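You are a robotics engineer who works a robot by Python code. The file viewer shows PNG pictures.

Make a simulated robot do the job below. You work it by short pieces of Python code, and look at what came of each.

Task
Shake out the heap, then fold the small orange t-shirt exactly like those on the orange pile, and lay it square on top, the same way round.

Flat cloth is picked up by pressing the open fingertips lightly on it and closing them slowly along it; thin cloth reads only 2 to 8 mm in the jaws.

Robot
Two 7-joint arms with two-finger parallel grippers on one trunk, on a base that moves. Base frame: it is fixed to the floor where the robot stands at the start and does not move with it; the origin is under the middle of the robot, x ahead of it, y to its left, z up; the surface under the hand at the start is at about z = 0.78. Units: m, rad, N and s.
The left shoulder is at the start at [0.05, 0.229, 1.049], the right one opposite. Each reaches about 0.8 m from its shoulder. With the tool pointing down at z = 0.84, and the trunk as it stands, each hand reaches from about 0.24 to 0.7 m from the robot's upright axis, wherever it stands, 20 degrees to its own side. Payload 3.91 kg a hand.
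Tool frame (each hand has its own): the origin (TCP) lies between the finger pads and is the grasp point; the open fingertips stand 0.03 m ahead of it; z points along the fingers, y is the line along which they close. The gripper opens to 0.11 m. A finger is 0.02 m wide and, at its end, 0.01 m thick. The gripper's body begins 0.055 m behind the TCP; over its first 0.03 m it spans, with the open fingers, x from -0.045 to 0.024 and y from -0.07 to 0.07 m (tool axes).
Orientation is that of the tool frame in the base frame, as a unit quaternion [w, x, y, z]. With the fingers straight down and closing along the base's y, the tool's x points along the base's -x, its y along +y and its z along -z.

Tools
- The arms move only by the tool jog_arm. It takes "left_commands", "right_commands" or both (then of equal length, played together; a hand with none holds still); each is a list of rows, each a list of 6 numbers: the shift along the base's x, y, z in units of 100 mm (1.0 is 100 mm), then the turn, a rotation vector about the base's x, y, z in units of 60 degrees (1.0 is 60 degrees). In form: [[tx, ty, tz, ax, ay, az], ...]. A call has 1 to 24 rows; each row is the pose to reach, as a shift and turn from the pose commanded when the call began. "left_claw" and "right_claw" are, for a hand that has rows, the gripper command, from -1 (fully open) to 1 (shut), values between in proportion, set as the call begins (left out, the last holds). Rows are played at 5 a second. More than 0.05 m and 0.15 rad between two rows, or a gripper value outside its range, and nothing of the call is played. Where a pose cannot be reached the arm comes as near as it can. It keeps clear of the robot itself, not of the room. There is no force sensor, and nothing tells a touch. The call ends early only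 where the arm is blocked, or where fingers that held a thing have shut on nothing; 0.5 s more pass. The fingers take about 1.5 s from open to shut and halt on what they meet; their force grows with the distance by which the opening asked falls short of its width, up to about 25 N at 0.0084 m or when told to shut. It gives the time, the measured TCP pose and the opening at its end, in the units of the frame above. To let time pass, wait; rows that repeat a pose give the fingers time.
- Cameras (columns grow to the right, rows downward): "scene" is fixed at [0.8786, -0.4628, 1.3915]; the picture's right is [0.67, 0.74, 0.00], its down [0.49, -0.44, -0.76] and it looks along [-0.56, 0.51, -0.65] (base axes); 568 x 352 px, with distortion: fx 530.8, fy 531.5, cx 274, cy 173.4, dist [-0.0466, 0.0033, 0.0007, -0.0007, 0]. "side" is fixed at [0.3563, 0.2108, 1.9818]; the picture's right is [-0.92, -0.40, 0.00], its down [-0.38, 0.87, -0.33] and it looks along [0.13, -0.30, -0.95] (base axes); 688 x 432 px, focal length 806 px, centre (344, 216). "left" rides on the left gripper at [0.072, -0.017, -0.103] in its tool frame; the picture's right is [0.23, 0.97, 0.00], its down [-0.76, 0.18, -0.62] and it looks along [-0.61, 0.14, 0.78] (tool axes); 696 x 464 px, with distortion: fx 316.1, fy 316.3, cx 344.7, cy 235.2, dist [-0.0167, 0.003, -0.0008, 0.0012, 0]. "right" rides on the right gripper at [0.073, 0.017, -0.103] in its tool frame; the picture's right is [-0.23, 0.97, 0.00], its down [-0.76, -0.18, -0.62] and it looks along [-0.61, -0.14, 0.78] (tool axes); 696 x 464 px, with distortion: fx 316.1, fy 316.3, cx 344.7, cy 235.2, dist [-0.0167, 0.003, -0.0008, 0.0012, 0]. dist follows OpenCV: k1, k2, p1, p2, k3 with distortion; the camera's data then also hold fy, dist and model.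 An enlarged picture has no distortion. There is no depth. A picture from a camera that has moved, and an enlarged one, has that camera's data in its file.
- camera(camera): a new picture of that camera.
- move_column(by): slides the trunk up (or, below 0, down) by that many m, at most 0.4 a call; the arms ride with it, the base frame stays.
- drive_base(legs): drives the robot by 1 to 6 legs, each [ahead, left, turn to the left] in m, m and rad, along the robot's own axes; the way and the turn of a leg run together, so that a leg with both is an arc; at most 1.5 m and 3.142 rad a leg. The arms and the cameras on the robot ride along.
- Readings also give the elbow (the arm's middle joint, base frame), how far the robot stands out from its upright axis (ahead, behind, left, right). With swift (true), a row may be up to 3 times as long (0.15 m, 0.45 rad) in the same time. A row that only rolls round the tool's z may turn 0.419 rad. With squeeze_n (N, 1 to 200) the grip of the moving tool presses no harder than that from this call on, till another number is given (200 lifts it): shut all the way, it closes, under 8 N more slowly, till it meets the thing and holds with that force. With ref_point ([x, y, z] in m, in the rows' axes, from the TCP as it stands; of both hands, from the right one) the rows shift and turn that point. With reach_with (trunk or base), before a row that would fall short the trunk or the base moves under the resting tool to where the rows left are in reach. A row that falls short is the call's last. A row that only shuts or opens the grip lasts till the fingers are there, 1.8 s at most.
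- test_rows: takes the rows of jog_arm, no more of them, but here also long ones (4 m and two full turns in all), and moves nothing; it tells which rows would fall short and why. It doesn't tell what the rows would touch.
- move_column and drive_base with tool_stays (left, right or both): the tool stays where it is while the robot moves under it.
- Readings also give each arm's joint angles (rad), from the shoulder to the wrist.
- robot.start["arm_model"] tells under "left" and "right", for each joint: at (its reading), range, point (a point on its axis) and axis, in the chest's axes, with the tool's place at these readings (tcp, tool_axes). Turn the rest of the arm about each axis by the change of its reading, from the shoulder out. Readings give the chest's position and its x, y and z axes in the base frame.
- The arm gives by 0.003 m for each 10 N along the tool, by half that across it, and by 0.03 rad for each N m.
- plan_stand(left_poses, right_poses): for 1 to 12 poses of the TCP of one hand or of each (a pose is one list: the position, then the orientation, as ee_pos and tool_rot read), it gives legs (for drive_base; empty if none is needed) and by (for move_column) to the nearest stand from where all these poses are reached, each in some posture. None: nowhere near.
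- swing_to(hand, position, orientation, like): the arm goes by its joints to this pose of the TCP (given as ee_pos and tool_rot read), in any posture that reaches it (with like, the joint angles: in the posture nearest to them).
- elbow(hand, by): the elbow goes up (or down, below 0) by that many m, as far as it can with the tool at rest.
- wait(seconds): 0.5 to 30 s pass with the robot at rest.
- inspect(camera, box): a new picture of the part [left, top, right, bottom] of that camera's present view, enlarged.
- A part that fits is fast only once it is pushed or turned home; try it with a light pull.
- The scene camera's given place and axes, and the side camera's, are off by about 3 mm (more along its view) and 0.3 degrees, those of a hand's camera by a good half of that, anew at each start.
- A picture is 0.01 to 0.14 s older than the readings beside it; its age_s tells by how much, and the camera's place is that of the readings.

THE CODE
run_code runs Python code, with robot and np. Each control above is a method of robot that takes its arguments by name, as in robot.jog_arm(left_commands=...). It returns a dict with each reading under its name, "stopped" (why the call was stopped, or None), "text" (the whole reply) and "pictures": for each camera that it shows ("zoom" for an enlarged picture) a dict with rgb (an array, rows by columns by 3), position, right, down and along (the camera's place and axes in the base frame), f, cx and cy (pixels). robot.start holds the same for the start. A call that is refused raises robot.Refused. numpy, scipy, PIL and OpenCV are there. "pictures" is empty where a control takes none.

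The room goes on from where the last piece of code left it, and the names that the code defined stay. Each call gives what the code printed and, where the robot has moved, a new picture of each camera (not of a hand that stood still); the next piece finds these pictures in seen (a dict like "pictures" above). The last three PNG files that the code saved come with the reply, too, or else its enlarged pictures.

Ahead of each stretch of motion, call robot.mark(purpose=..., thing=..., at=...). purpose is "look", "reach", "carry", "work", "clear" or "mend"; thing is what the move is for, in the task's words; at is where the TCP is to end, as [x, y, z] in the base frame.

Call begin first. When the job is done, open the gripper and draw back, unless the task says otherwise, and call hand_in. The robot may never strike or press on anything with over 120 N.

Request:
begin()

```text
The code runs in /workdir/runs/start0.
time: 0.0
left_ee_pos: [0.4077, 0.0841, 1.0291]
left_tool_rot: [-0.002, 0.0, 1.0, 0.001]
left_opening: 0.1099
left_joint angles: [2.042, 0.504, -1.606, 1.747, 2.014, -1.689, 1.262]
left_elbow: [0.301, 0.3609, 1.1761]
right_ee_pos: [0.3602, -0.2019, 1.0218]
right_tool_rot: [-0.003, -0.003, 1.0, 0.002]
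right_opening: 0.1099
right_joint angles: [2.187, 0.916, -1.73, 2.046, -1.082, 1.696, -2.016]
right_elbow: [0.2191, -0.4632, 1.1639]
trunk travel left (down, up): [-0.269, 0.234]
robot x, y, heading: [-0.0005, -0.0022, 0.004]
stands out: [0.45, 0.3, 0.42, 0.53]
chest position: [-0.0001, -0.0001, 1.0489]
chest axes: [[1.0, 0.0, 0.0], [0.0, 1.0, 0.0], [0.0, 0.0, 1.0]]
at 0 s; pictures: scene, right, left, side
```

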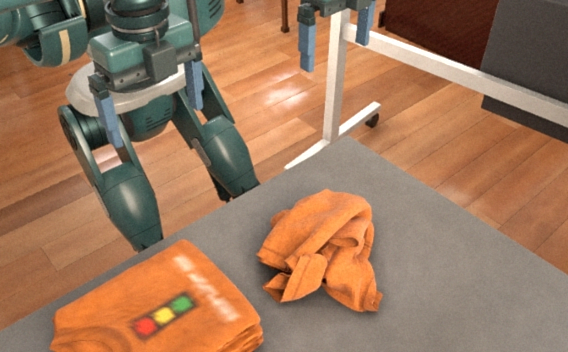

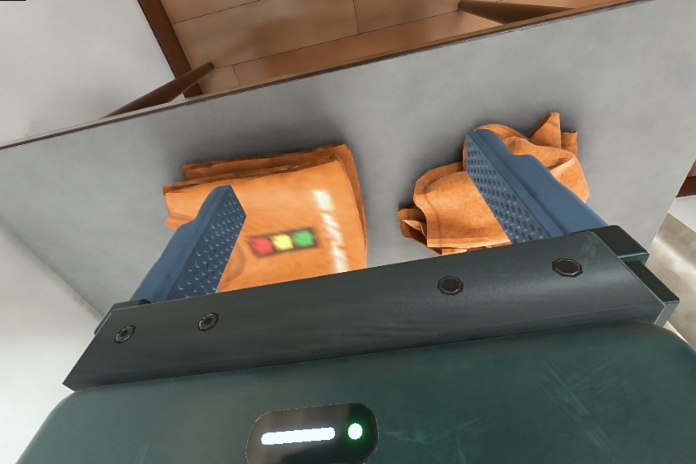

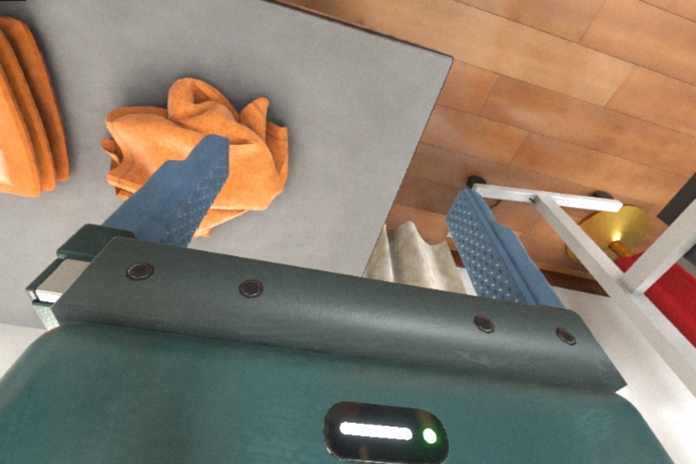

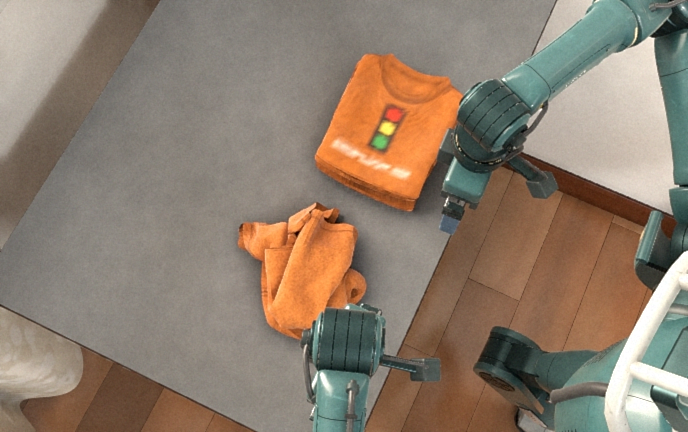

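```python
import numpy as np, cv2, os
from PIL import Image
print(os.getcwd())
print(robot.start.keys())
for k,v in robot.start['pictures'].items():
    print(k,{a:(b if a!='rgb' else b.shape) for a,b in v.items()})
print(robot.start['arm_model'])
r=robot.inspect(camera='side',box=[295,35,485,225])
Image.fromarray(r['pictures']['zoom']['rgb']).save('a.png')
print({a:(b if a!='rgb' else b.shape) for a,b in r['pictures']['zoom'].items()})
r=robot.inspect(camera='side',box=[215,180,395,360])
Image.fromarray(r['pictures']['zoom']['rgb']).save('b.png')
r=robot.inspect(camera='scene',box=[30,220,290,352])
Image.fromarray(r['pictures']['zoom']['rgb']).save('c.png')
```

```text
/workdir/runs/start0
dict_keys(['stopped', 'text', 'time', 'left_ee_pos', 'left_tool_rot', 'left_opening', 'left_joint angles', 'left_elbow', 'right_ee_pos', 'right_tool_rot', 'right_opening', 'right_joint angles', 'right_elbow', 'trunk travel left (down, up)', 'robot x, y, heading', 'stands out', 'chest position', 'chest axes', 'pictures', 'arm_model'])
scene {'position': array([ 0.8786, -0.4628,  1.3915]), 'right': array([0.6688, 0.7435, 0.    ]), 'down': array([ 0.4869, -0.438 , -0.7557]), 'along': array([-0.5618,  0.5054, -0.6549]), 'f': 530.8, 'cx': 274.0, 'cy': 173.4, 'fy': 531.5, 'dist': array([-0.0466,  0.0033,  0.0007, -0.0007,  0.    ]), 'model': 'radial', 'age_s': 0.079, 'rgb': (352, 568, 3)}
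right {'position': array([ 0.2874, -0.1854,  1.1246]), 'right': array([0.2234, 0.9747, 0.0037]), 'down': array([ 0.7649, -0.1777,  0.6192]), 'along': array([ 0.6042, -0.1355, -0.7853]), 'f': 316.1, 'cx': 344.7, 'cy': 235.2, 'fy': 316.3, 'dist': array([-0.0167,  0.003 , -0.0008,  0.0012,  0.    ]), 'model': 'radial', 'age_s': 0.092, 'rgb': (464, 696, 3)}
left {'position': array([0.3352, 0.0664, 1.1335]), 'right': array([-0.2263,  0.974 ,  0.004 ]), 'down': array([0.763 , 0.1748, 0.6224]), 'along': array([ 0.6055,  0.1439, -0.7827]), 'f': 316.1, 'cx': 344.7, 'cy': 235.2, 'fy': 316.3, 'dist': array([-0.0167,  0.003 , -0.0008,  0.0012,  0.    ]), 'model': 'radial', 'age_s': 0.091, 'rgb': (464, 696, 3)}
side {'position': array([0.3563, 0.2108, 1.9818]), 'right': array([-0.9158, -0.4016,  0.    ]), 'down': array([-0.3795,  0.8656, -0.3266]), 'along': array([ 0.1312, -0.2991, -0.9452]), 'f': 806.1, 'cx': 344.0, 'cy': 216.0, 'age_s': 0.086, 'rgb': (432, 688, 3)}
{'left': {'at': [2.04273, 0.50388, -1.6064, 1.74707, 2.01498, -1.68913, 1.2624], 'range': [[-1.15192, 2.96706], [-0.40143, 2.56563], [-2.56563, 2.56563], [0.03491, 2.51327], [-2.86234, 2.86234], [-2.00713, 2.00713], [-3.00197, 3.00197]], 'point': [[0.05, 0.1646, 0.0], [0.05, 0.229, 0.0], [0.1225, 0.2739, 0.037], [0.3007, 0.3612, 0.1272], [0.3466, 0.2768, 0.1467], [0.4083, 0.0837, 0.1702], [0.4081, 0.0838, 0.1152]], 'axis': [[0.0, -1.0, 0.0], [-0.4546, 0.0, 0.8907], [-0.78, -0.4828, -0.3981], [0.4391, 0.0311, -0.8979], [-0.3022, 0.9463, -0.115], [-0.9527, -0.304, 0.0022], [0.003, -0.0022, 1.0]], 'slides': [False, False, False, False, False, False, False], 'tcp': [0.4077, 0.0841, -0.0198], 'tool_axes': [[-1.0, -0.0005, 0.003], [-0.0005, 1.0, 0.0022], [-0.003, 0.0022, -1.0]]}, 'right': {'at': [2.18672, 0.9163, -1.72997, 2.04535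, -1.08158, 1.69698, -2.01586], 'range': [[-1.15192, 2.96706], [-0.40143, 2.56563], [-2.56563, 2.56563], [0.03491, 2.51327], [-2.86234, 2.86234], [-2.00713, 2.00713], [-3.00197, 3.00197]], 'point': [[0.05, -0.1646, 0.0], [0.05, -0.229, 0.0], [0.0962, -0.3028, 0.0327], [0.2186, -0.4629, 0.1155], [0.2748, -0.3854, 0.1369], [0.3611, -0.2024, 0.1627], [0.3608, -0.2022, 0.1077]], 'axis': [[0.0, -1.0, 0.0], [0.5777, 0.0, -0.8162], [0.4968, -0.7934, 0.3517], [-0.4678, 0.0965, 0.8786], [0.4232, 0.8971, 0.1268], [-0.9047, 0.4259, 0.0063], [-0.0054, 0.0035, -1.0]], 'slides': [False, False, False, False, False, False, False], 'tcp': [0.3601, -0.2018, -0.0273], 'tool_axes': [[-1.0, -0.005, 0.0053], [-0.005, 1.0, 0.0035], [-0.0054, 0.0035, -1.0]]}}
{'position': array([0.3563, 0.2108, 1.9818]), 'right': array([-0.9158, -0.4016,  0.    ]), 'down': array([-0.3795,  0.8656, -0.3266]), 'along': array([ 0.1312, -0.2991, -0.9452]), 'f': 1832.9, 'cx': 239.4, 'cy': 411.5, 'age_s': 0.086, 'rgb': (432, 688, 3)}
at 0 s; pictures: a.png, b.png, c.png
```

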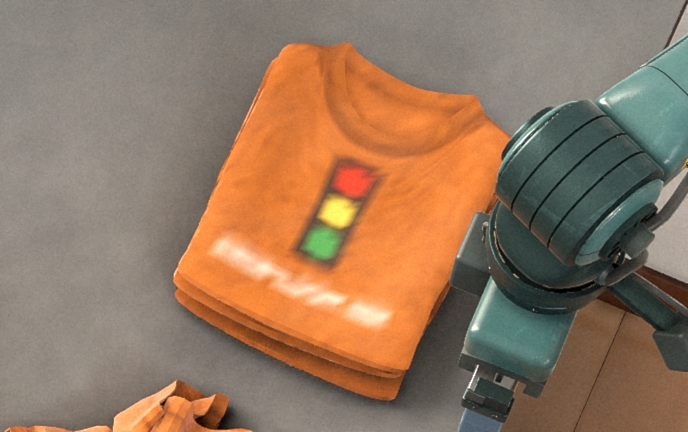

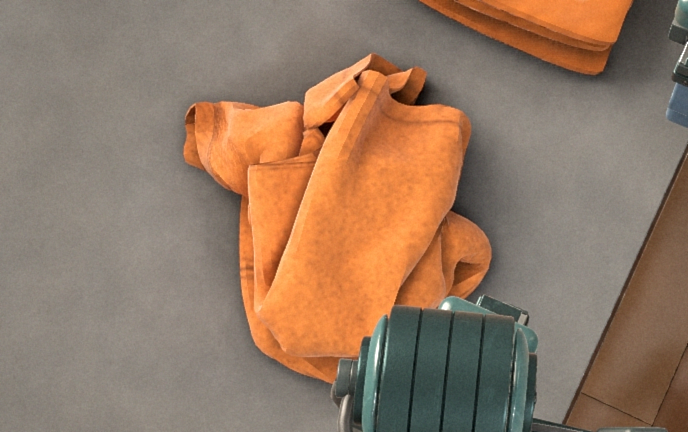

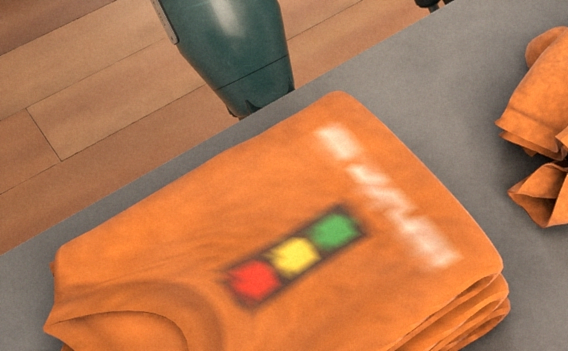

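```python
from scipy.spatial.transform import Rotation as Rot
def Kd(p):
    K=np.array([[p['f'],0,p['cx']],[0,p.get('fy',p['f']),p['cy']],[0,0,1.]])
    d=np.array(p.get('dist',np.zeros(5)),float)
    return K,d
def Rm(p): return np.array([p['right'],p['down'],p['along']],float)
def ray(p,uv):
    K,d=Kd(p)
    n=cv2.undistortPoints(np.array([[uv]],float),K,d)[0,0]
    v=Rm(p).T@np.array([n[0],n[1],1.]); return np.array(p['position'],float),v/np.linalg.norm(v)
def onz(p,uv,z=0.78):
    o,v=ray(p,uv); return o+v*(z-o[2])/v[2]
def proj(p,X):
    X=np.atleast_2d(np.array(X,float)); K,d=Kd(p)
    c=(X-p['position'])@Rm(p).T
    x=c[:,0]/c[:,2]; y=c[:,1]/c[:,2]; r2=x*x+y*y
    k=1+d[0]*r2+d[1]*r2**2+d[4]*r2**3
    xd=x*k+2*d[2]*x*y+d[3]*(r2+2*x*x); yd=y*k+d[2]*(r2+2*y*y)+2*d[3]*x*y
    o=np.c_[K[0,0]*xd+K[0,2],K[1,1]*yd+K[1,2]]
    o[(c[:,2]<=0)|(r2>4)]=-1e4
    return o
def tri(*obs):
    A=np.zeros((3,3));b=np.zeros(3);rs=[]
    for p,uv in obs:
        o,v=ray(p,uv);M=np.eye(3)-np.outer(v,v);A+=M;b+=M@o;rs.append((o,M))
    X=np.linalg.solve(A,b)
    return X,[float(np.linalg.norm(M@(X-o))) for o,M in rs]
def top(p,z=0.78,xr=(0.2,1.0),yr=(-0.6,0.5),s=1000,grid=0.05,name=None):
    # picture: up=+x, left=+y
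    xs=np.arange(xr[1],xr[0],-1/s); ys=np.arange(yr[1],yr[0],-1/s)
    Y,X=np.meshgrid(ys,xs)
    uv=proj(p,np.c_[X.ravel(),Y.ravel(),np.full(X.size,z)]).reshape(*X.shape,2).astype(np.float32)
    im=cv2.remap(p['rgb'],uv[...,0],uv[...,1],cv2.INTER_CUBIC)
    if grid:
        ov=im.copy()
        for x in np.arange(np.ceil(xr[0]/grid)*grid,xr[1],grid):
            r=int(round((xr[1]-x)*s)); cv2.line(ov,(0,r),(im.shape[1],r),(0,255,255),1)
        for y in np.arange(np.ceil(yr[0]/grid)*grid,yr[1],grid):
            c=int(round((yr[1]-y)*s)); cv2.line(ov,(c,0),(c,im.shape[0]),(0,255,255),1)
        im=cv2.addWeighted(ov,0.25,im,0.75,0)
        for x in np.arange(np.ceil(xr[0]/grid)*grid,xr[1],grid):
            r=int(round((xr[1]-x)*s)); cv2.putText(im,'%.2f'%x,(0,r+4),0,0.38,(255,255,255),1,cv2.LINE_AA)
        for y in np.arange(np.ceil(yr[0]/grid)*grid,yr[1],grid):
            c=int(round((yr[1]-y)*s)); cv2.putText(im,'%.2f'%y,(c-16,10),0,0.38,(255,255,255),1,cv2.LINE_AA)
    if name: Image.fromarray(im).save(name)
    return im
def save(p,name,sc=1):
    im=p['rgb'] if isinstance(p,dict) else p
    if sc!=1: im=cv2.resize(im,None,fx=sc,fy=sc,interpolation=cv2.INTER_CUBIC)
    Image.fromarray(im).save(name)
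def zoom(cam,box,name=None,sc=1):
    p=robot.inspect(camera=cam,box=[int(b) for b in box])['pictures']['zoom']
    if name: save(p,name,sc)
    return p
S0=robot.start['pictures']
top(S0['side'],xr=(0.15,1.05),yr=(-0.65,0.45),name='a.png')
zr=zoom('right',[150,125,390,285],'b.png',1.5)
zl=zoom('left',[0,0,150,210],'c.png',1.5)
for uv in [(0,305),(160,0),(553,0),(366,432),(266,432)]: print(onz(S0['side'],uv))
print(tri((S0['scene'],(349,136)),(S0['left'],(453,57))))
```

```text
[0.94432112 0.17142482 0.78      ]
[ 0.97553773 -0.40485724  0.78      ]
[ 0.34992079 -0.67920509  0.78      ]
[0.36155594 0.11989299 0.78      ]
[0.49376571 0.17787011 0.78      ]
(array([0.36692548, 0.18760493, 0.77876038]), [0.002748998580725507, 0.0027489985807256146])
at 0 s; pictures: a.png, b.png, c.png
```

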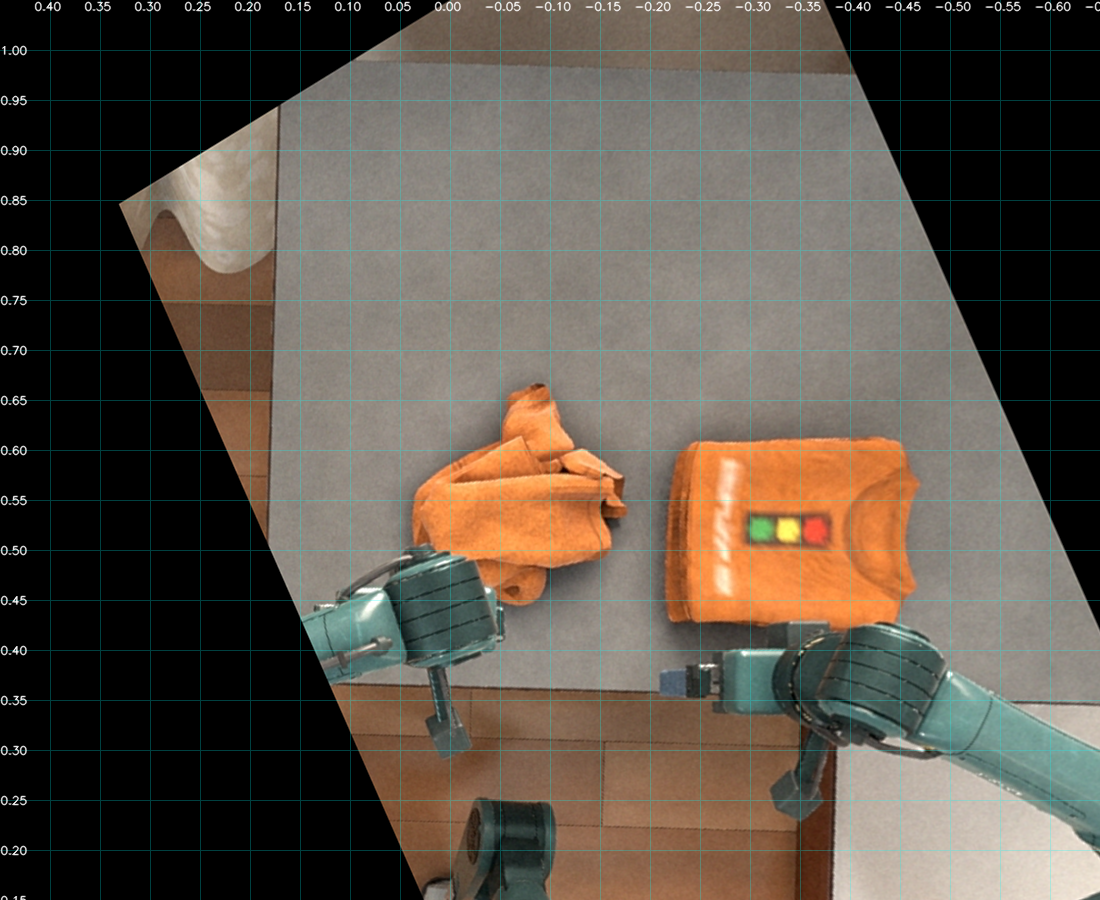

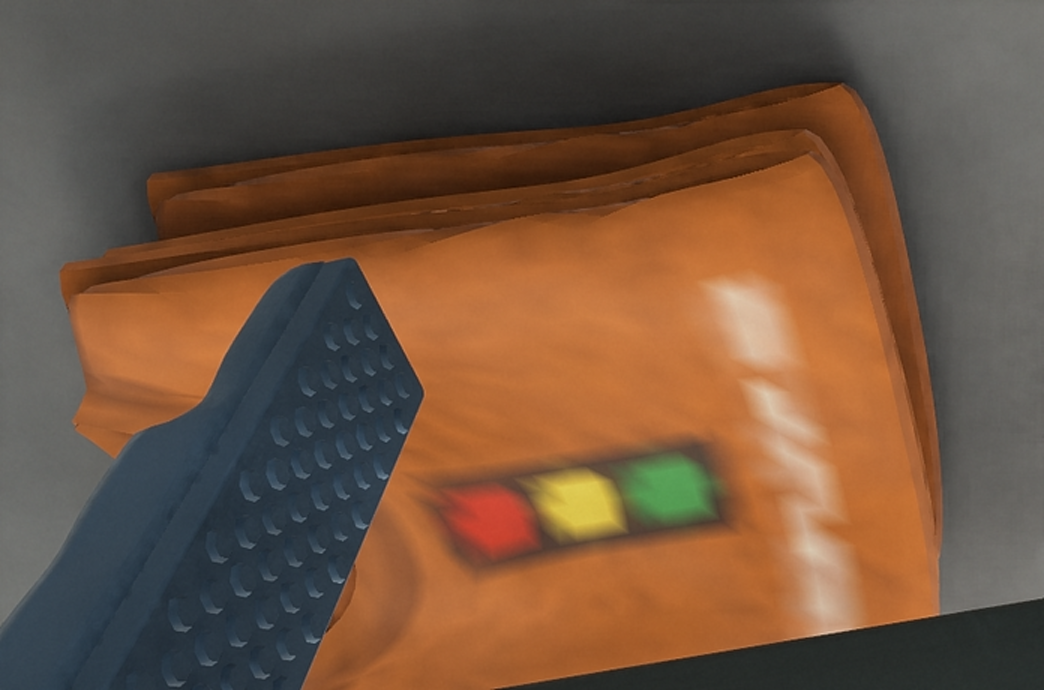

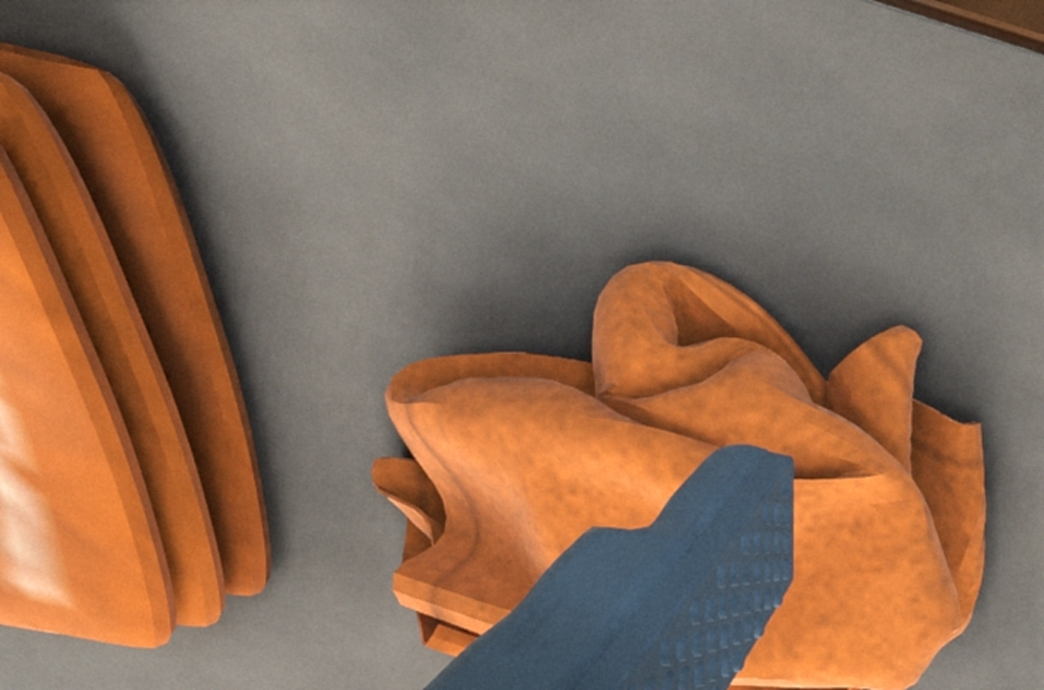

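```python
z1=zoom('scene',[185,290,285,352],'a.png',2)
z2=zoom('right',[150,140,260,213],'b.png',1.5)
z3=zoom('right',[260,130,370,203],'c.png',1.5)
```

```text
at 0 s; pictures: a.png, b.png, c.png
```

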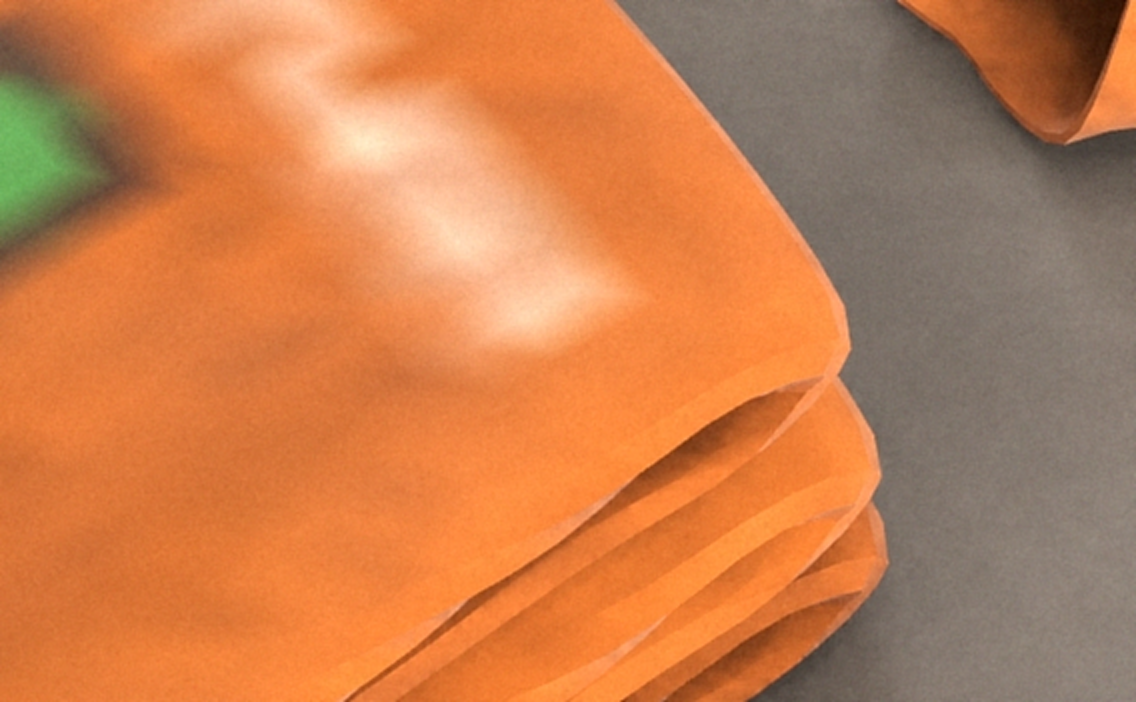

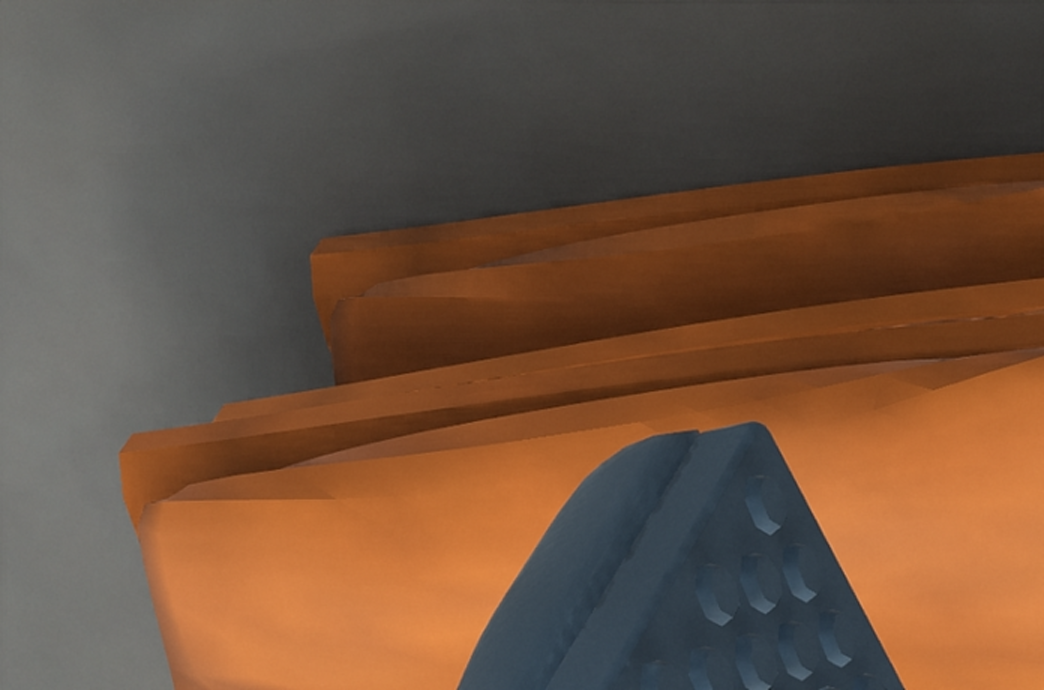

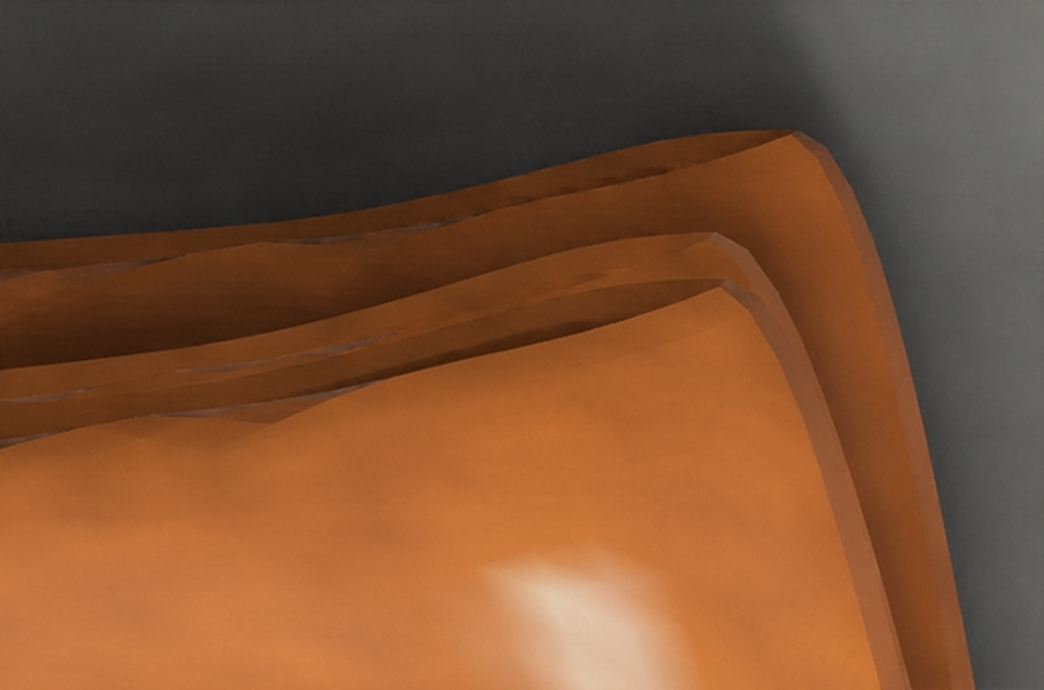

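```python
z4=zoom('scene',[225,175,425,325],'a.png',2)
z5=zoom('side',[345,40,475,122],'b.png',1.5)
z6=zoom('right',[385,100,605,260],'c.png',1.5)
```

```text
at 0 s; pictures: a.png, b.png, c.png
```

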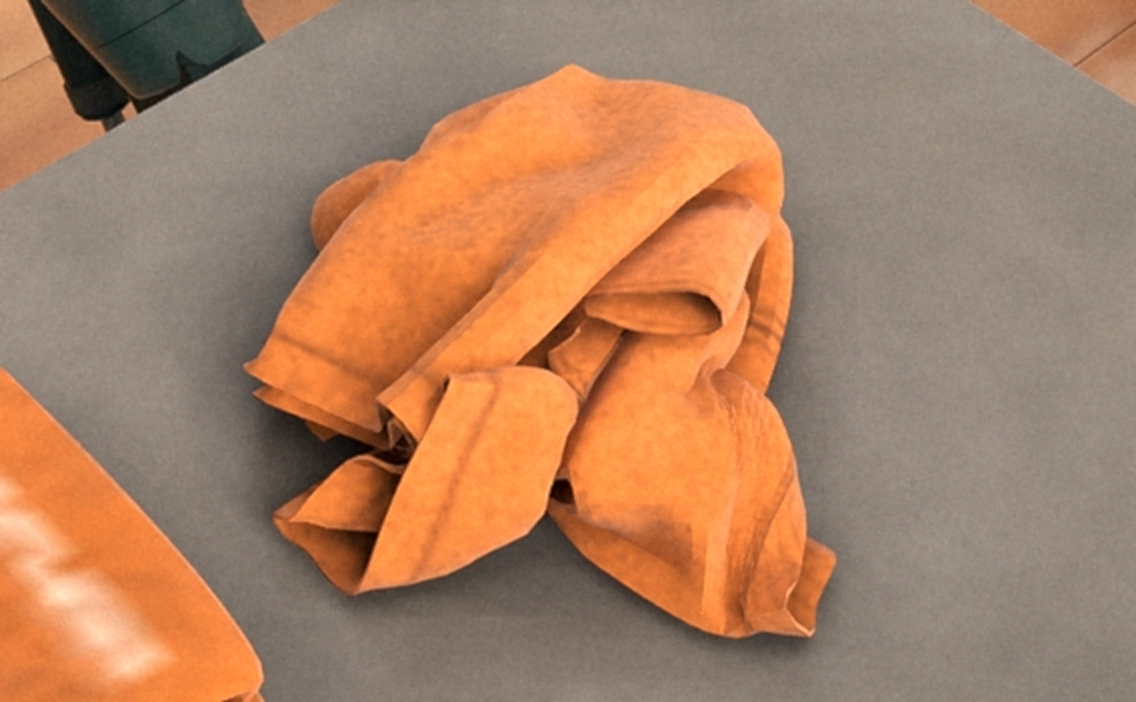

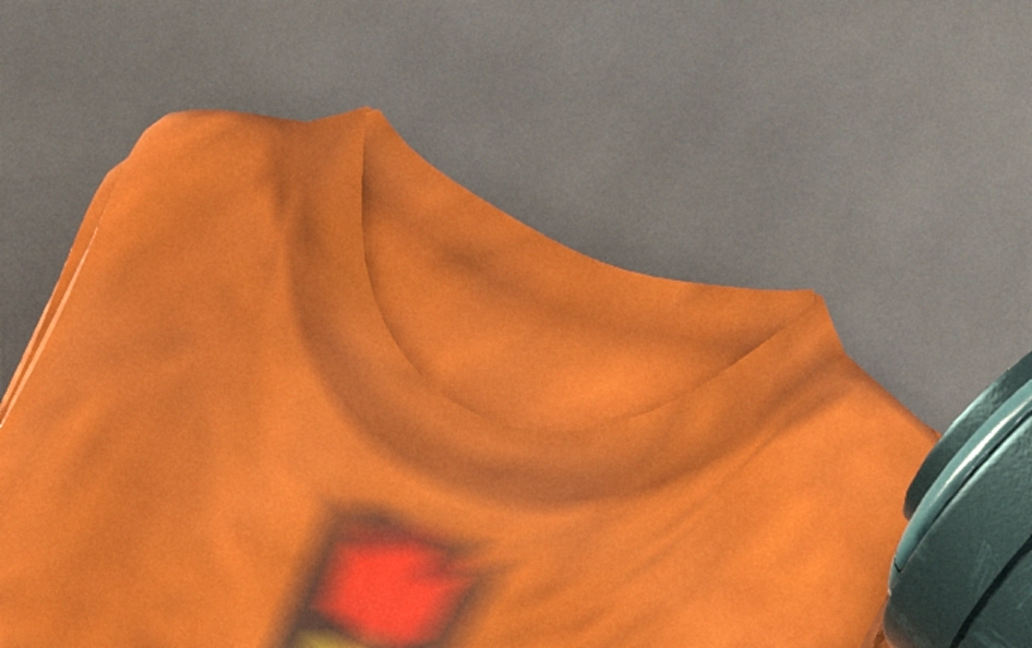

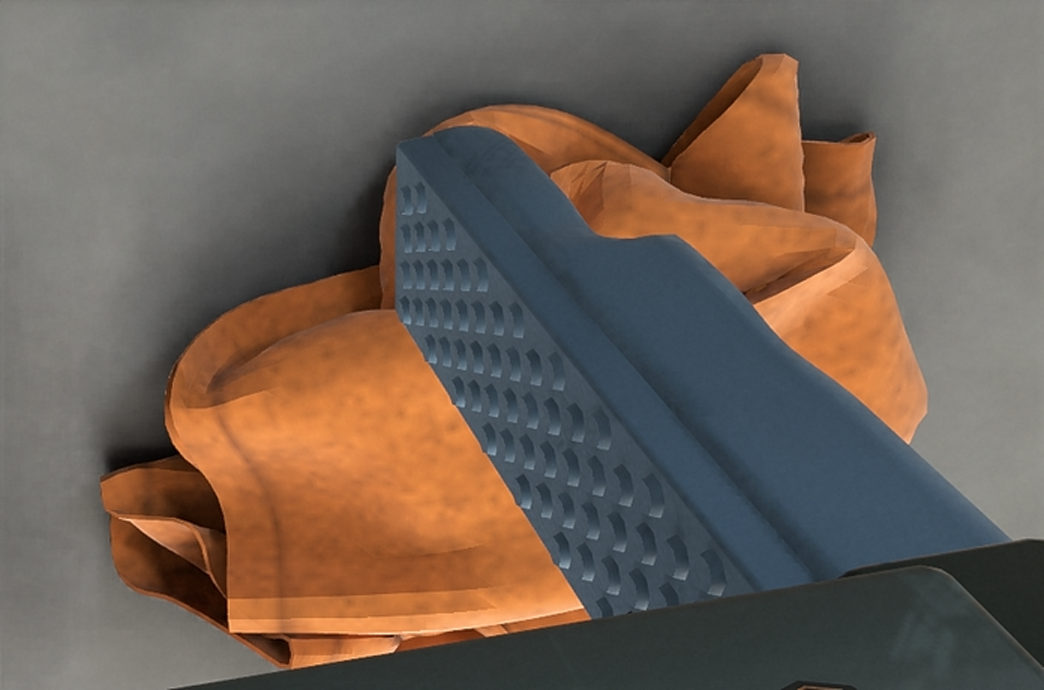

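```python
def Z(p,uv,sc): return (p,((uv[0]+0.5)/sc-0.5,(uv[1]+0.5)/sc-0.5))
zs=zoom('side',[295,35,485,225]); zc=zoom('scene',[30,220,290,352]); zh=zoom('side',[215,180,395,360])
print('yellow',tri((zs,(336,212)),(zc,(294,257)),Z(zr,(577,503),1.5)))
print('green',tri((zs,(321,243)),(zc,(335,230)),Z(zr,(670,488),1.5)))
print('red',tri((zs,(351,180)),(zc,(254,281)),Z(zr,(488,520),1.5)))
print('far fold corner',tri((zs,(175,275)),Z(z1,(848,340),2)))
print('near fold corner',tri((zs,(408,368)),(zc,(338,92)),Z(z3,(722,287),1.5)))
print('near collar tip',tri((zs,(478,96)),(zc,(45,328)),Z(zr,(76,427),1.5)))
print('near shoulder corner',tri((zc,(60,247)),Z(zr,(78,295),1.5)))
print('knee',tri((S0['side'],(500,335)),(S0['scene'],(240,190))))
print('heap hem corner',tri(Z(z4,(246,367),2),(zh,(468,118))))
print('heap hem corner2',tri(Z(z4,(380,398),2),(zh,(365,73)),Z(z6,(230,630),1.5)))
print('sleeve corner',tri(Z(z4,(722,318),2),(zh,(249,166))))
print('collar tip',tri(Z(z4,(812,633),2),(zh,(190,105))))
print('collar tip2',tri(Z(z4,(835,553),2),(zh,(186,160))))
z7=zoom('side',[228,195,348,270],'a.png',1.5)
z8=zoom('scene',[300,225,400,320],'b.png',2)
z9=zoom('left',[150,65,310,245],'c.png',1.5)
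```

```text
yellow (array([ 0.50920801, -0.31228139,  0.83198219]), [0.004130231178000171, 0.0019449648971485327, 0.0031322100301841376])
green (array([ 0.5096937 , -0.2852763 ,  0.83278946]), [0.004164415035729144, 0.0017818631861875264, 0.0034392252758985546])
red (array([ 0.50859663, -0.33810603,  0.83356965]), [0.004415544644856754, 0.00202636541848787, 0.003428104011878036])
far fold corner (array([ 0.59349205, -0.22638399,  0.83403395]), [0.0023172929720673115, 0.002317292972067403])
near fold corner (array([ 0.42150465, -0.22358462,  0.83364342]), [0.003954559831626174, 0.0015913539185090331, 0.0037068962805899674])
near collar tip (array([ 0.45403373, -0.43656459,  0.82926526]), [0.0027081067943060992, 0.0010592200264129073, 0.002193992318251888])
near shoulder corner (array([ 0.41298402, -0.40788072,  0.83377928]), [5.867308130394618e-05, 5.86730813039724e-05])
knee (array([ 0.26853293, -0.06403469,  0.74503462]), [0.051270823463850625, 0.051270823463850666])
heap hem corner (array([ 0.49251441, -0.14889991,  0.8088602 ]), [0.000388512218406627, 0.00038851221840655774])
heap hem corner2 (array([ 0.55218682, -0.14250001,  0.83800448]), [0.005741613622060297, 0.008218194313918237, 0.003983497927019701])
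sleeve corner (array([ 0.59783062, -0.05484976,  0.84859953]), [0.0007842497737179212, 0.0007842497737178948])
collar tip (array([ 0.66391999, -0.08758386,  0.79574534]), [0.0018118348378187016, 0.001811834837818542])
collar tip2 (array([ 0.64986027, -0.05569106,  0.78936439]), [0.00015770549045498268, 0.00015770549045499195])
at 0 s; pictures: a.png, b.png, c.png
```

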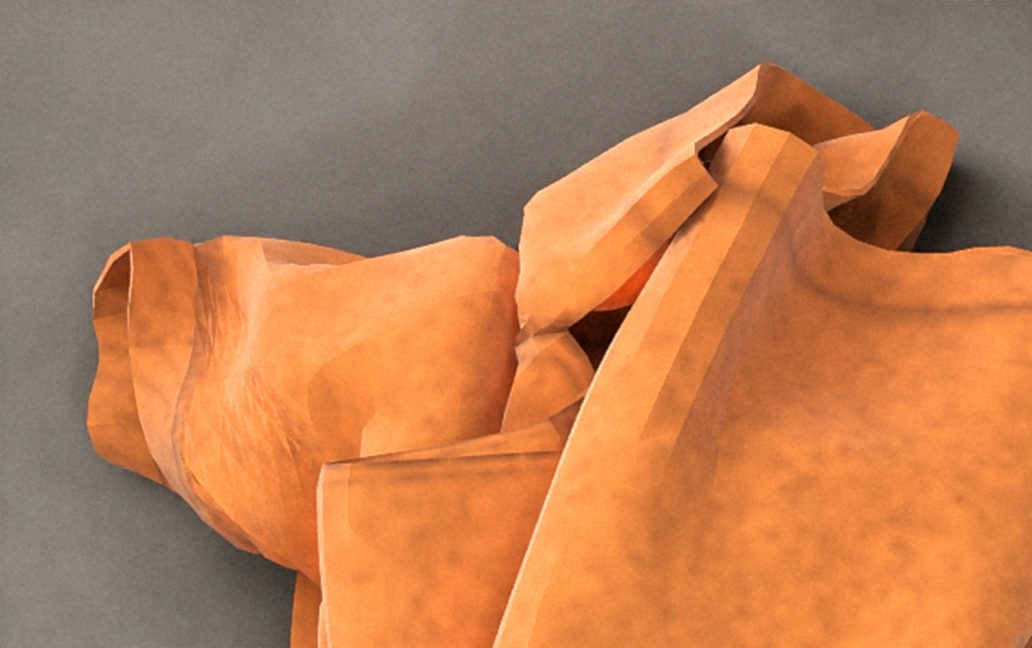

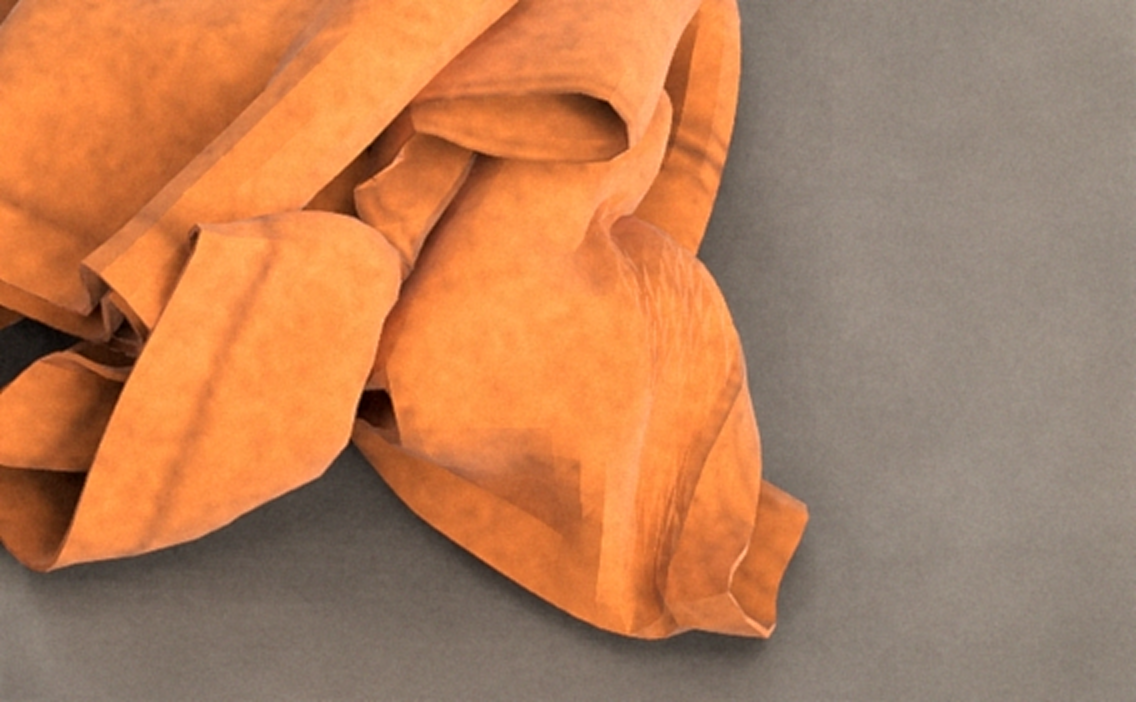

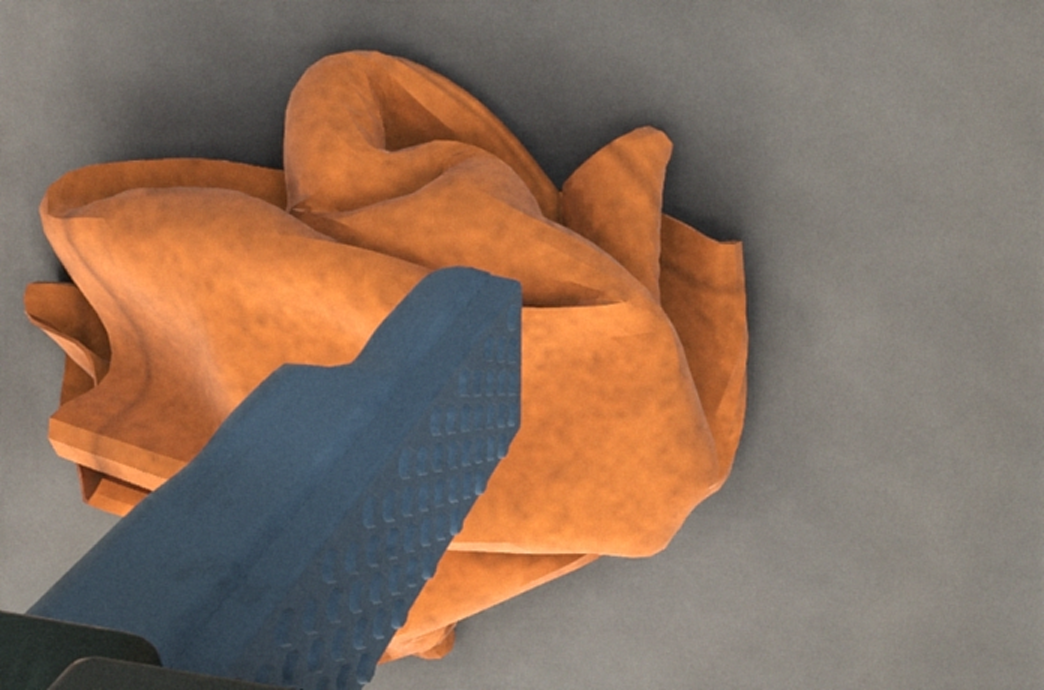

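```python
za=zoom('side',[440,200,688,432],'a.png',1.5)
zb=zoom('scene',[40,50,400,270],'b.png',2)
zd=zoom('right',[60,0,696,200],'c.png',1.5)
print('leg feet',onz(S0['right'],(210,66),0),onz(S0['right'],(462,5),0))
print('scene lower',onz(S0['scene'],(372,122),0.02),onz(S0['scene'],(290,165),0.08))
```

```text
leg feet [ 0.3839866  -0.64595016  0.        ] [0.4026914  0.14033207 0.        ]
scene lower [-0.26558041  1.15366461  0.02      ] [-0.24193193  0.62795987  0.08      ]
at 0 s; pictures: a.png, b.png, c.png
```

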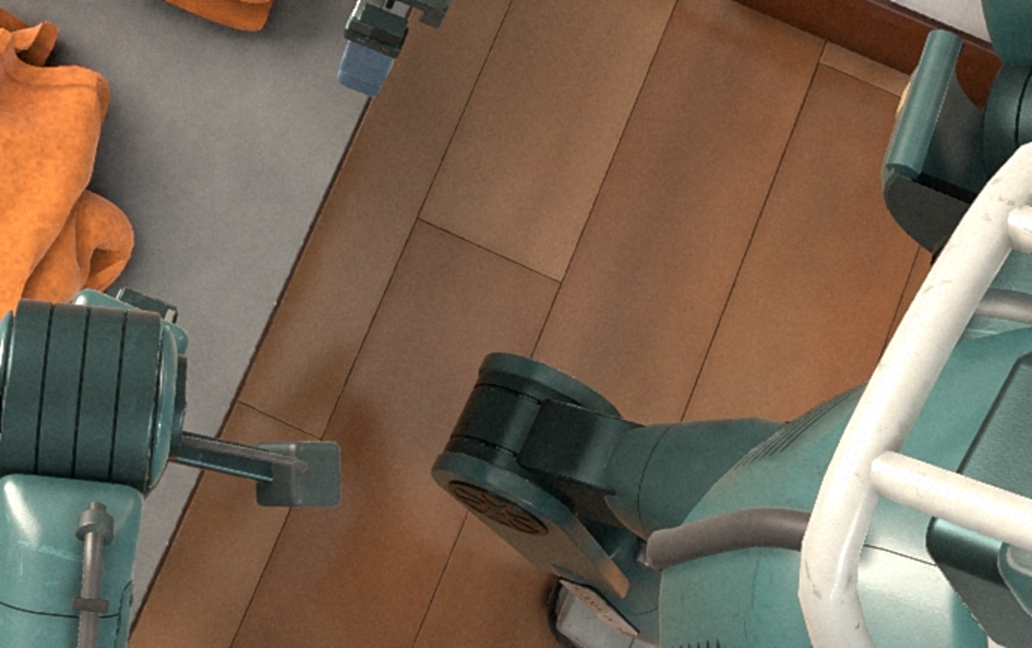

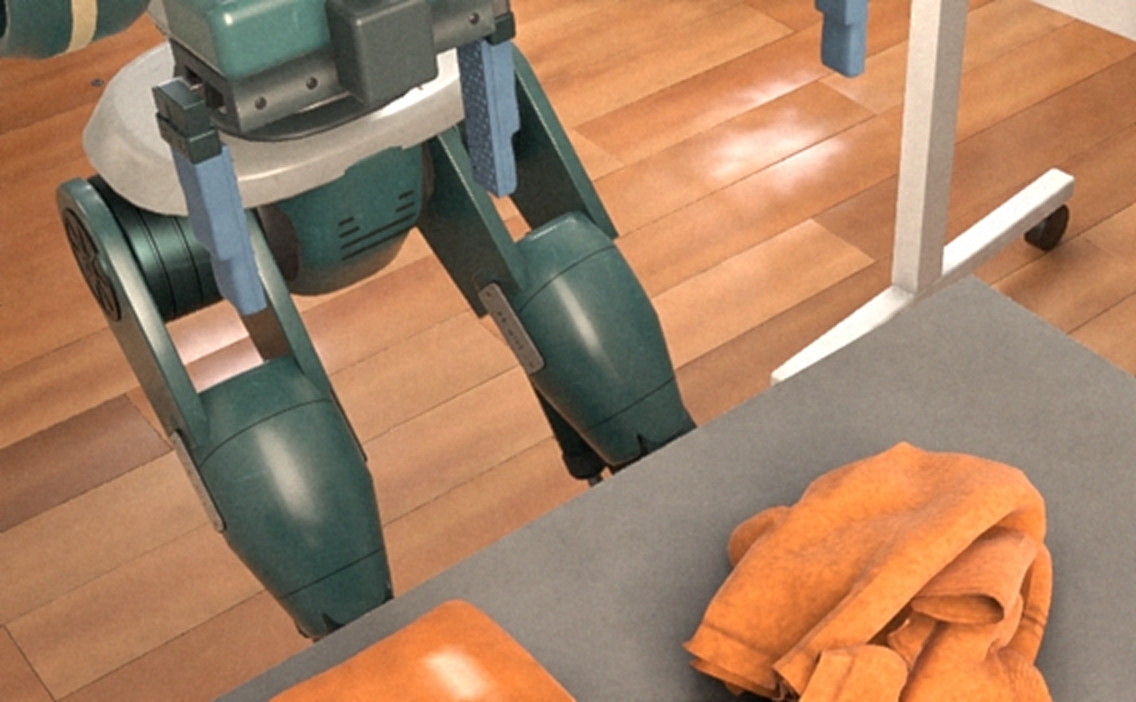

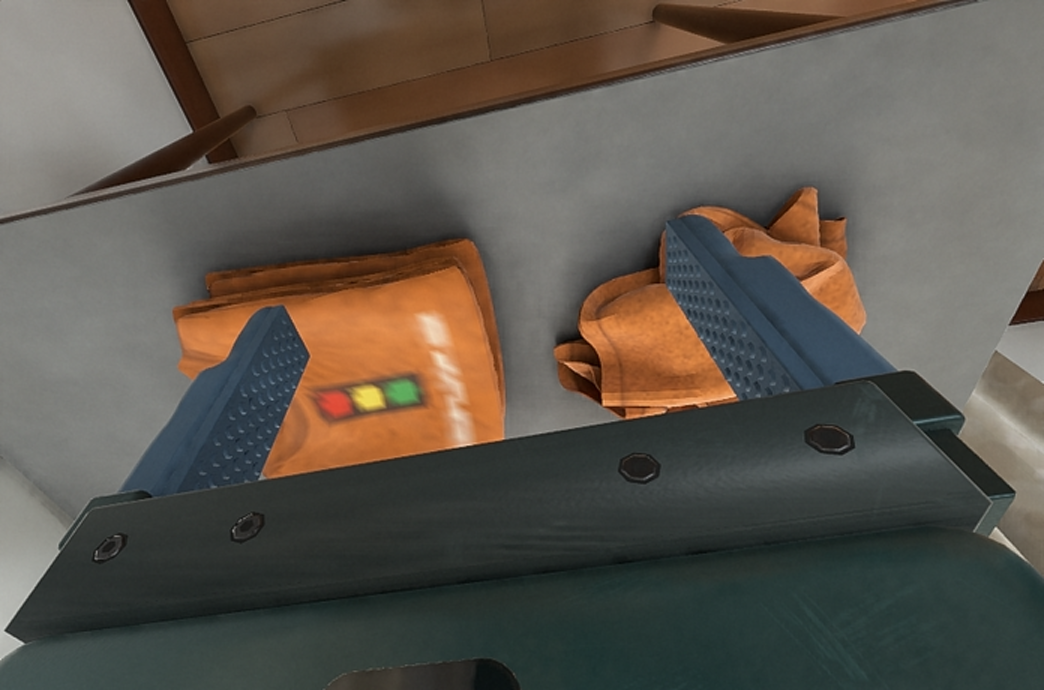

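```python
from scipy.optimize import least_squares
AM=robot.start['arm_model']
def FK(h,q,full=False):
    m=AM[h]; R=np.eye(3); t=np.zeros(3); pts=[]
    for i in range(7):
        p=np.array(m['point'][i]); a=np.array(m['axis'][i]); a=a/np.linalg.norm(a)
        pts.append(R@p+t)
        Ri=Rot.from_rotvec(a*(q[i]-m['at'][i])).as_matrix()
        t=R@(p-Ri@p)+t; R=R@Ri
    P=R@np.array(m['tcp'])+t; A=R@np.array(m['tool_axes']).T
    return (P,A,np.array(pts)) if full else (P,A)
def IK(h,P,A,q0,chest=(0,0,1.049),yaw=0,w=0.02):
    Rz=Rot.from_euler('z',yaw).as_matrix()
    P=Rz.T@(np.array(P)-np.array(chest)); A=Rz.T@A
    rg=np.array(AM[h]['range']); q0=np.clip(q0,rg[:,0]+0.031,rg[:,1]-0.031)
    def f(q):
        p,a=FK(h,q); return np.r_[(p-P)*10,Rot.from_matrix(a@A.T).as_rotvec()*2,w*(q-q0)]
    s=least_squares(f,q0,bounds=(rg[:,0]+0.03,rg[:,1]-0.03))
    e=f(s.x); return s.x,np.linalg.norm(e[:3])/10,np.linalg.norm(e[3:6])/2
D0=np.array([[-1,0,0],[0,1,0],[0,0,-1.]])
def ori(yaw=0,fwd=0,side=0):
    # yaw about the fingers first, then lean the fingertips forward (+x) and to the left (+y), degrees
    return (Rot.from_rotvec(np.radians([side,-fwd,0]))*Rot.from_euler('z',yaw,degrees=True)).as_matrix()@D0
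def quat(A): x,y,z,w=Rot.from_matrix(A).as_quat(); return [w,x,y,z]
def mat(q): return Rot.from_quat([q[1],q[2],q[3],q[0]]).as_matrix()
np.set_printoptions(precision=3,suppress=True)
print('wall',onz(S0['side'],(600,215),0),onz(S0['side'],(520,172),0),'foot',onz(S0['side'],(520,418),0.05),'knee',onz(S0['side'],(480,355),0.35),onz(S0['side'],(480,355),0.45))
print('trunk front',onz(S0['side'],(570,385),0.9),onz(S0['side'],(570,385),0.8))
ql=np.array(robot.start['left_joint angles']); qr=np.array(robot.start['right_joint angles'])
ch=(0.14,-0.05,1.049)
for h,q,P,A in [('left',ql,(0.625,-0.10,0.81),ori(15)),('left',ql,(0.55,0.05,1.25),ori(-90,40)),('left',ql,(0.55,0.05,1.25),ori(-90,80)),('left',ql,(0.8,0.05,0.82),ori(-90,45)),('left',ql,(0.8,0.1,0.81),ori(0,30)),
   ('right',qr,(0.55,-0.15,1.25),ori(90,60)),('right',qr,(0.55,-0.15,1.25),ori(-90,60)),('right',qr,(0.8,-0.15,0.82),ori(90,45)),('right',qr,(0.8,-0.15,0.82),ori(-90,45)),('right',qr,(0.55,-0.0,1.1),ori(90,0,90)),('right',qr,(0.55,-0.0,1.1),ori(-90,0,90))]:
    print(h,P,*IK(h,P,A,q,ch))
print('seam',tri(Z(z8,(660,637),2),Z(z7,(200,243),1.5)),tri(Z(z8,(772,636),2),Z(z7,(97,285),1.5)))
print(onz(z8,(355/2,420/2),0.795),onz(z8,(500/2,565/2),0.785),onz(z8,(600/2,625/2),0.785), onz(z7,(360/1.5,258/1.5),0.785), onz(z7,(490/1.5,240/1.5),0.81))
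```

```text
wall [ 0.022 -0.686  0.   ] [ 0.254 -0.717  0.   ] foot [ 0.048 -0.109  0.05 ] knee [ 0.212 -0.144  0.35 ] [ 0.221 -0.122  0.45 ]
trunk front [ 0.137 -0.035  0.9  ] [ 0.117 -0.058  0.8  ]
left (0.625, -0.1, 0.81) [ 1.642  0.018 -1.843  1.244  1.729 -1.339  1.459] 1.778644006534392e-05 4.257322233028998e-05
left (0.55, 0.05, 1.25) [ 2.409  0.509 -1.399  1.668  1.719 -1.796 -0.385] 2.4510375791760544e-05 0.00017156480490812195
left (0.55, 0.05, 1.25) [ 2.597  0.64  -1.667  2.178  1.145 -1.486 -0.   ] 1.789904718759323e-05 0.00016418358433599093
left (0.8, 0.05, 0.82) [ 1.785  0.262 -2.25   1.347  0.995 -0.742 -0.021] 2.859950329974717e-05 0.00018125762656678418
left (0.8, 0.1, 0.81) [ 1.629  0.404 -1.936  1.199  1.307 -0.927  0.965] 2.044784865276927e-05 7.476570938849951e-05
right (0.55, -0.15, 1.25) [ 2.937  0.494 -2.018  2.102 -1.638  1.217 -2.972] 0.024011633595439445 0.2260830095681588
right (0.55, -0.15, 1.25) [ 2.527  0.6   -1.534  1.942 -1.646  1.584 -0.231] 2.4908729452387212e-05 0.00024198322728554849
right (0.8, -0.15, 0.82) [ 1.924  0.116 -2.536  1.354 -2.048  0.564 -2.972] 0.0005891146987058406 0.006779587264906186
right (0.8, -0.15, 0.82) [ 1.429  0.399 -1.656  1.346 -2.411  1.029 -0.337] 3.169917885093559e-05 0.00041252859930632256
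right (0.55, -0.0, 1.1) [ 2.086  0.648 -2.021  1.956 -2.266 -0.469 -2.158] 4.321136141309988e-05 0.0004859631101064139
right (0.55, -0.0, 1.1) [ 1.641  0.713 -1.487  1.954 -0.194  0.337 -1.263] 1.7370870253560822e-05 0.00020691463141832165
seam (array([ 0.65 , -0.098,  0.789]), [0.00014079289703103898, 0.00014079289703102576]) (array([ 0.664, -0.083,  0.789]), [0.0002580087696351725, 0.0002580087696351843])
[ 0.582 -0.108  0.795] [ 0.619 -0.106  0.785] [ 0.64  -0.102  0.785] [ 0.623 -0.108  0.785] [ 0.597 -0.114  0.81 ]
at 0 s; pictures: none, as the robot has not moved
```

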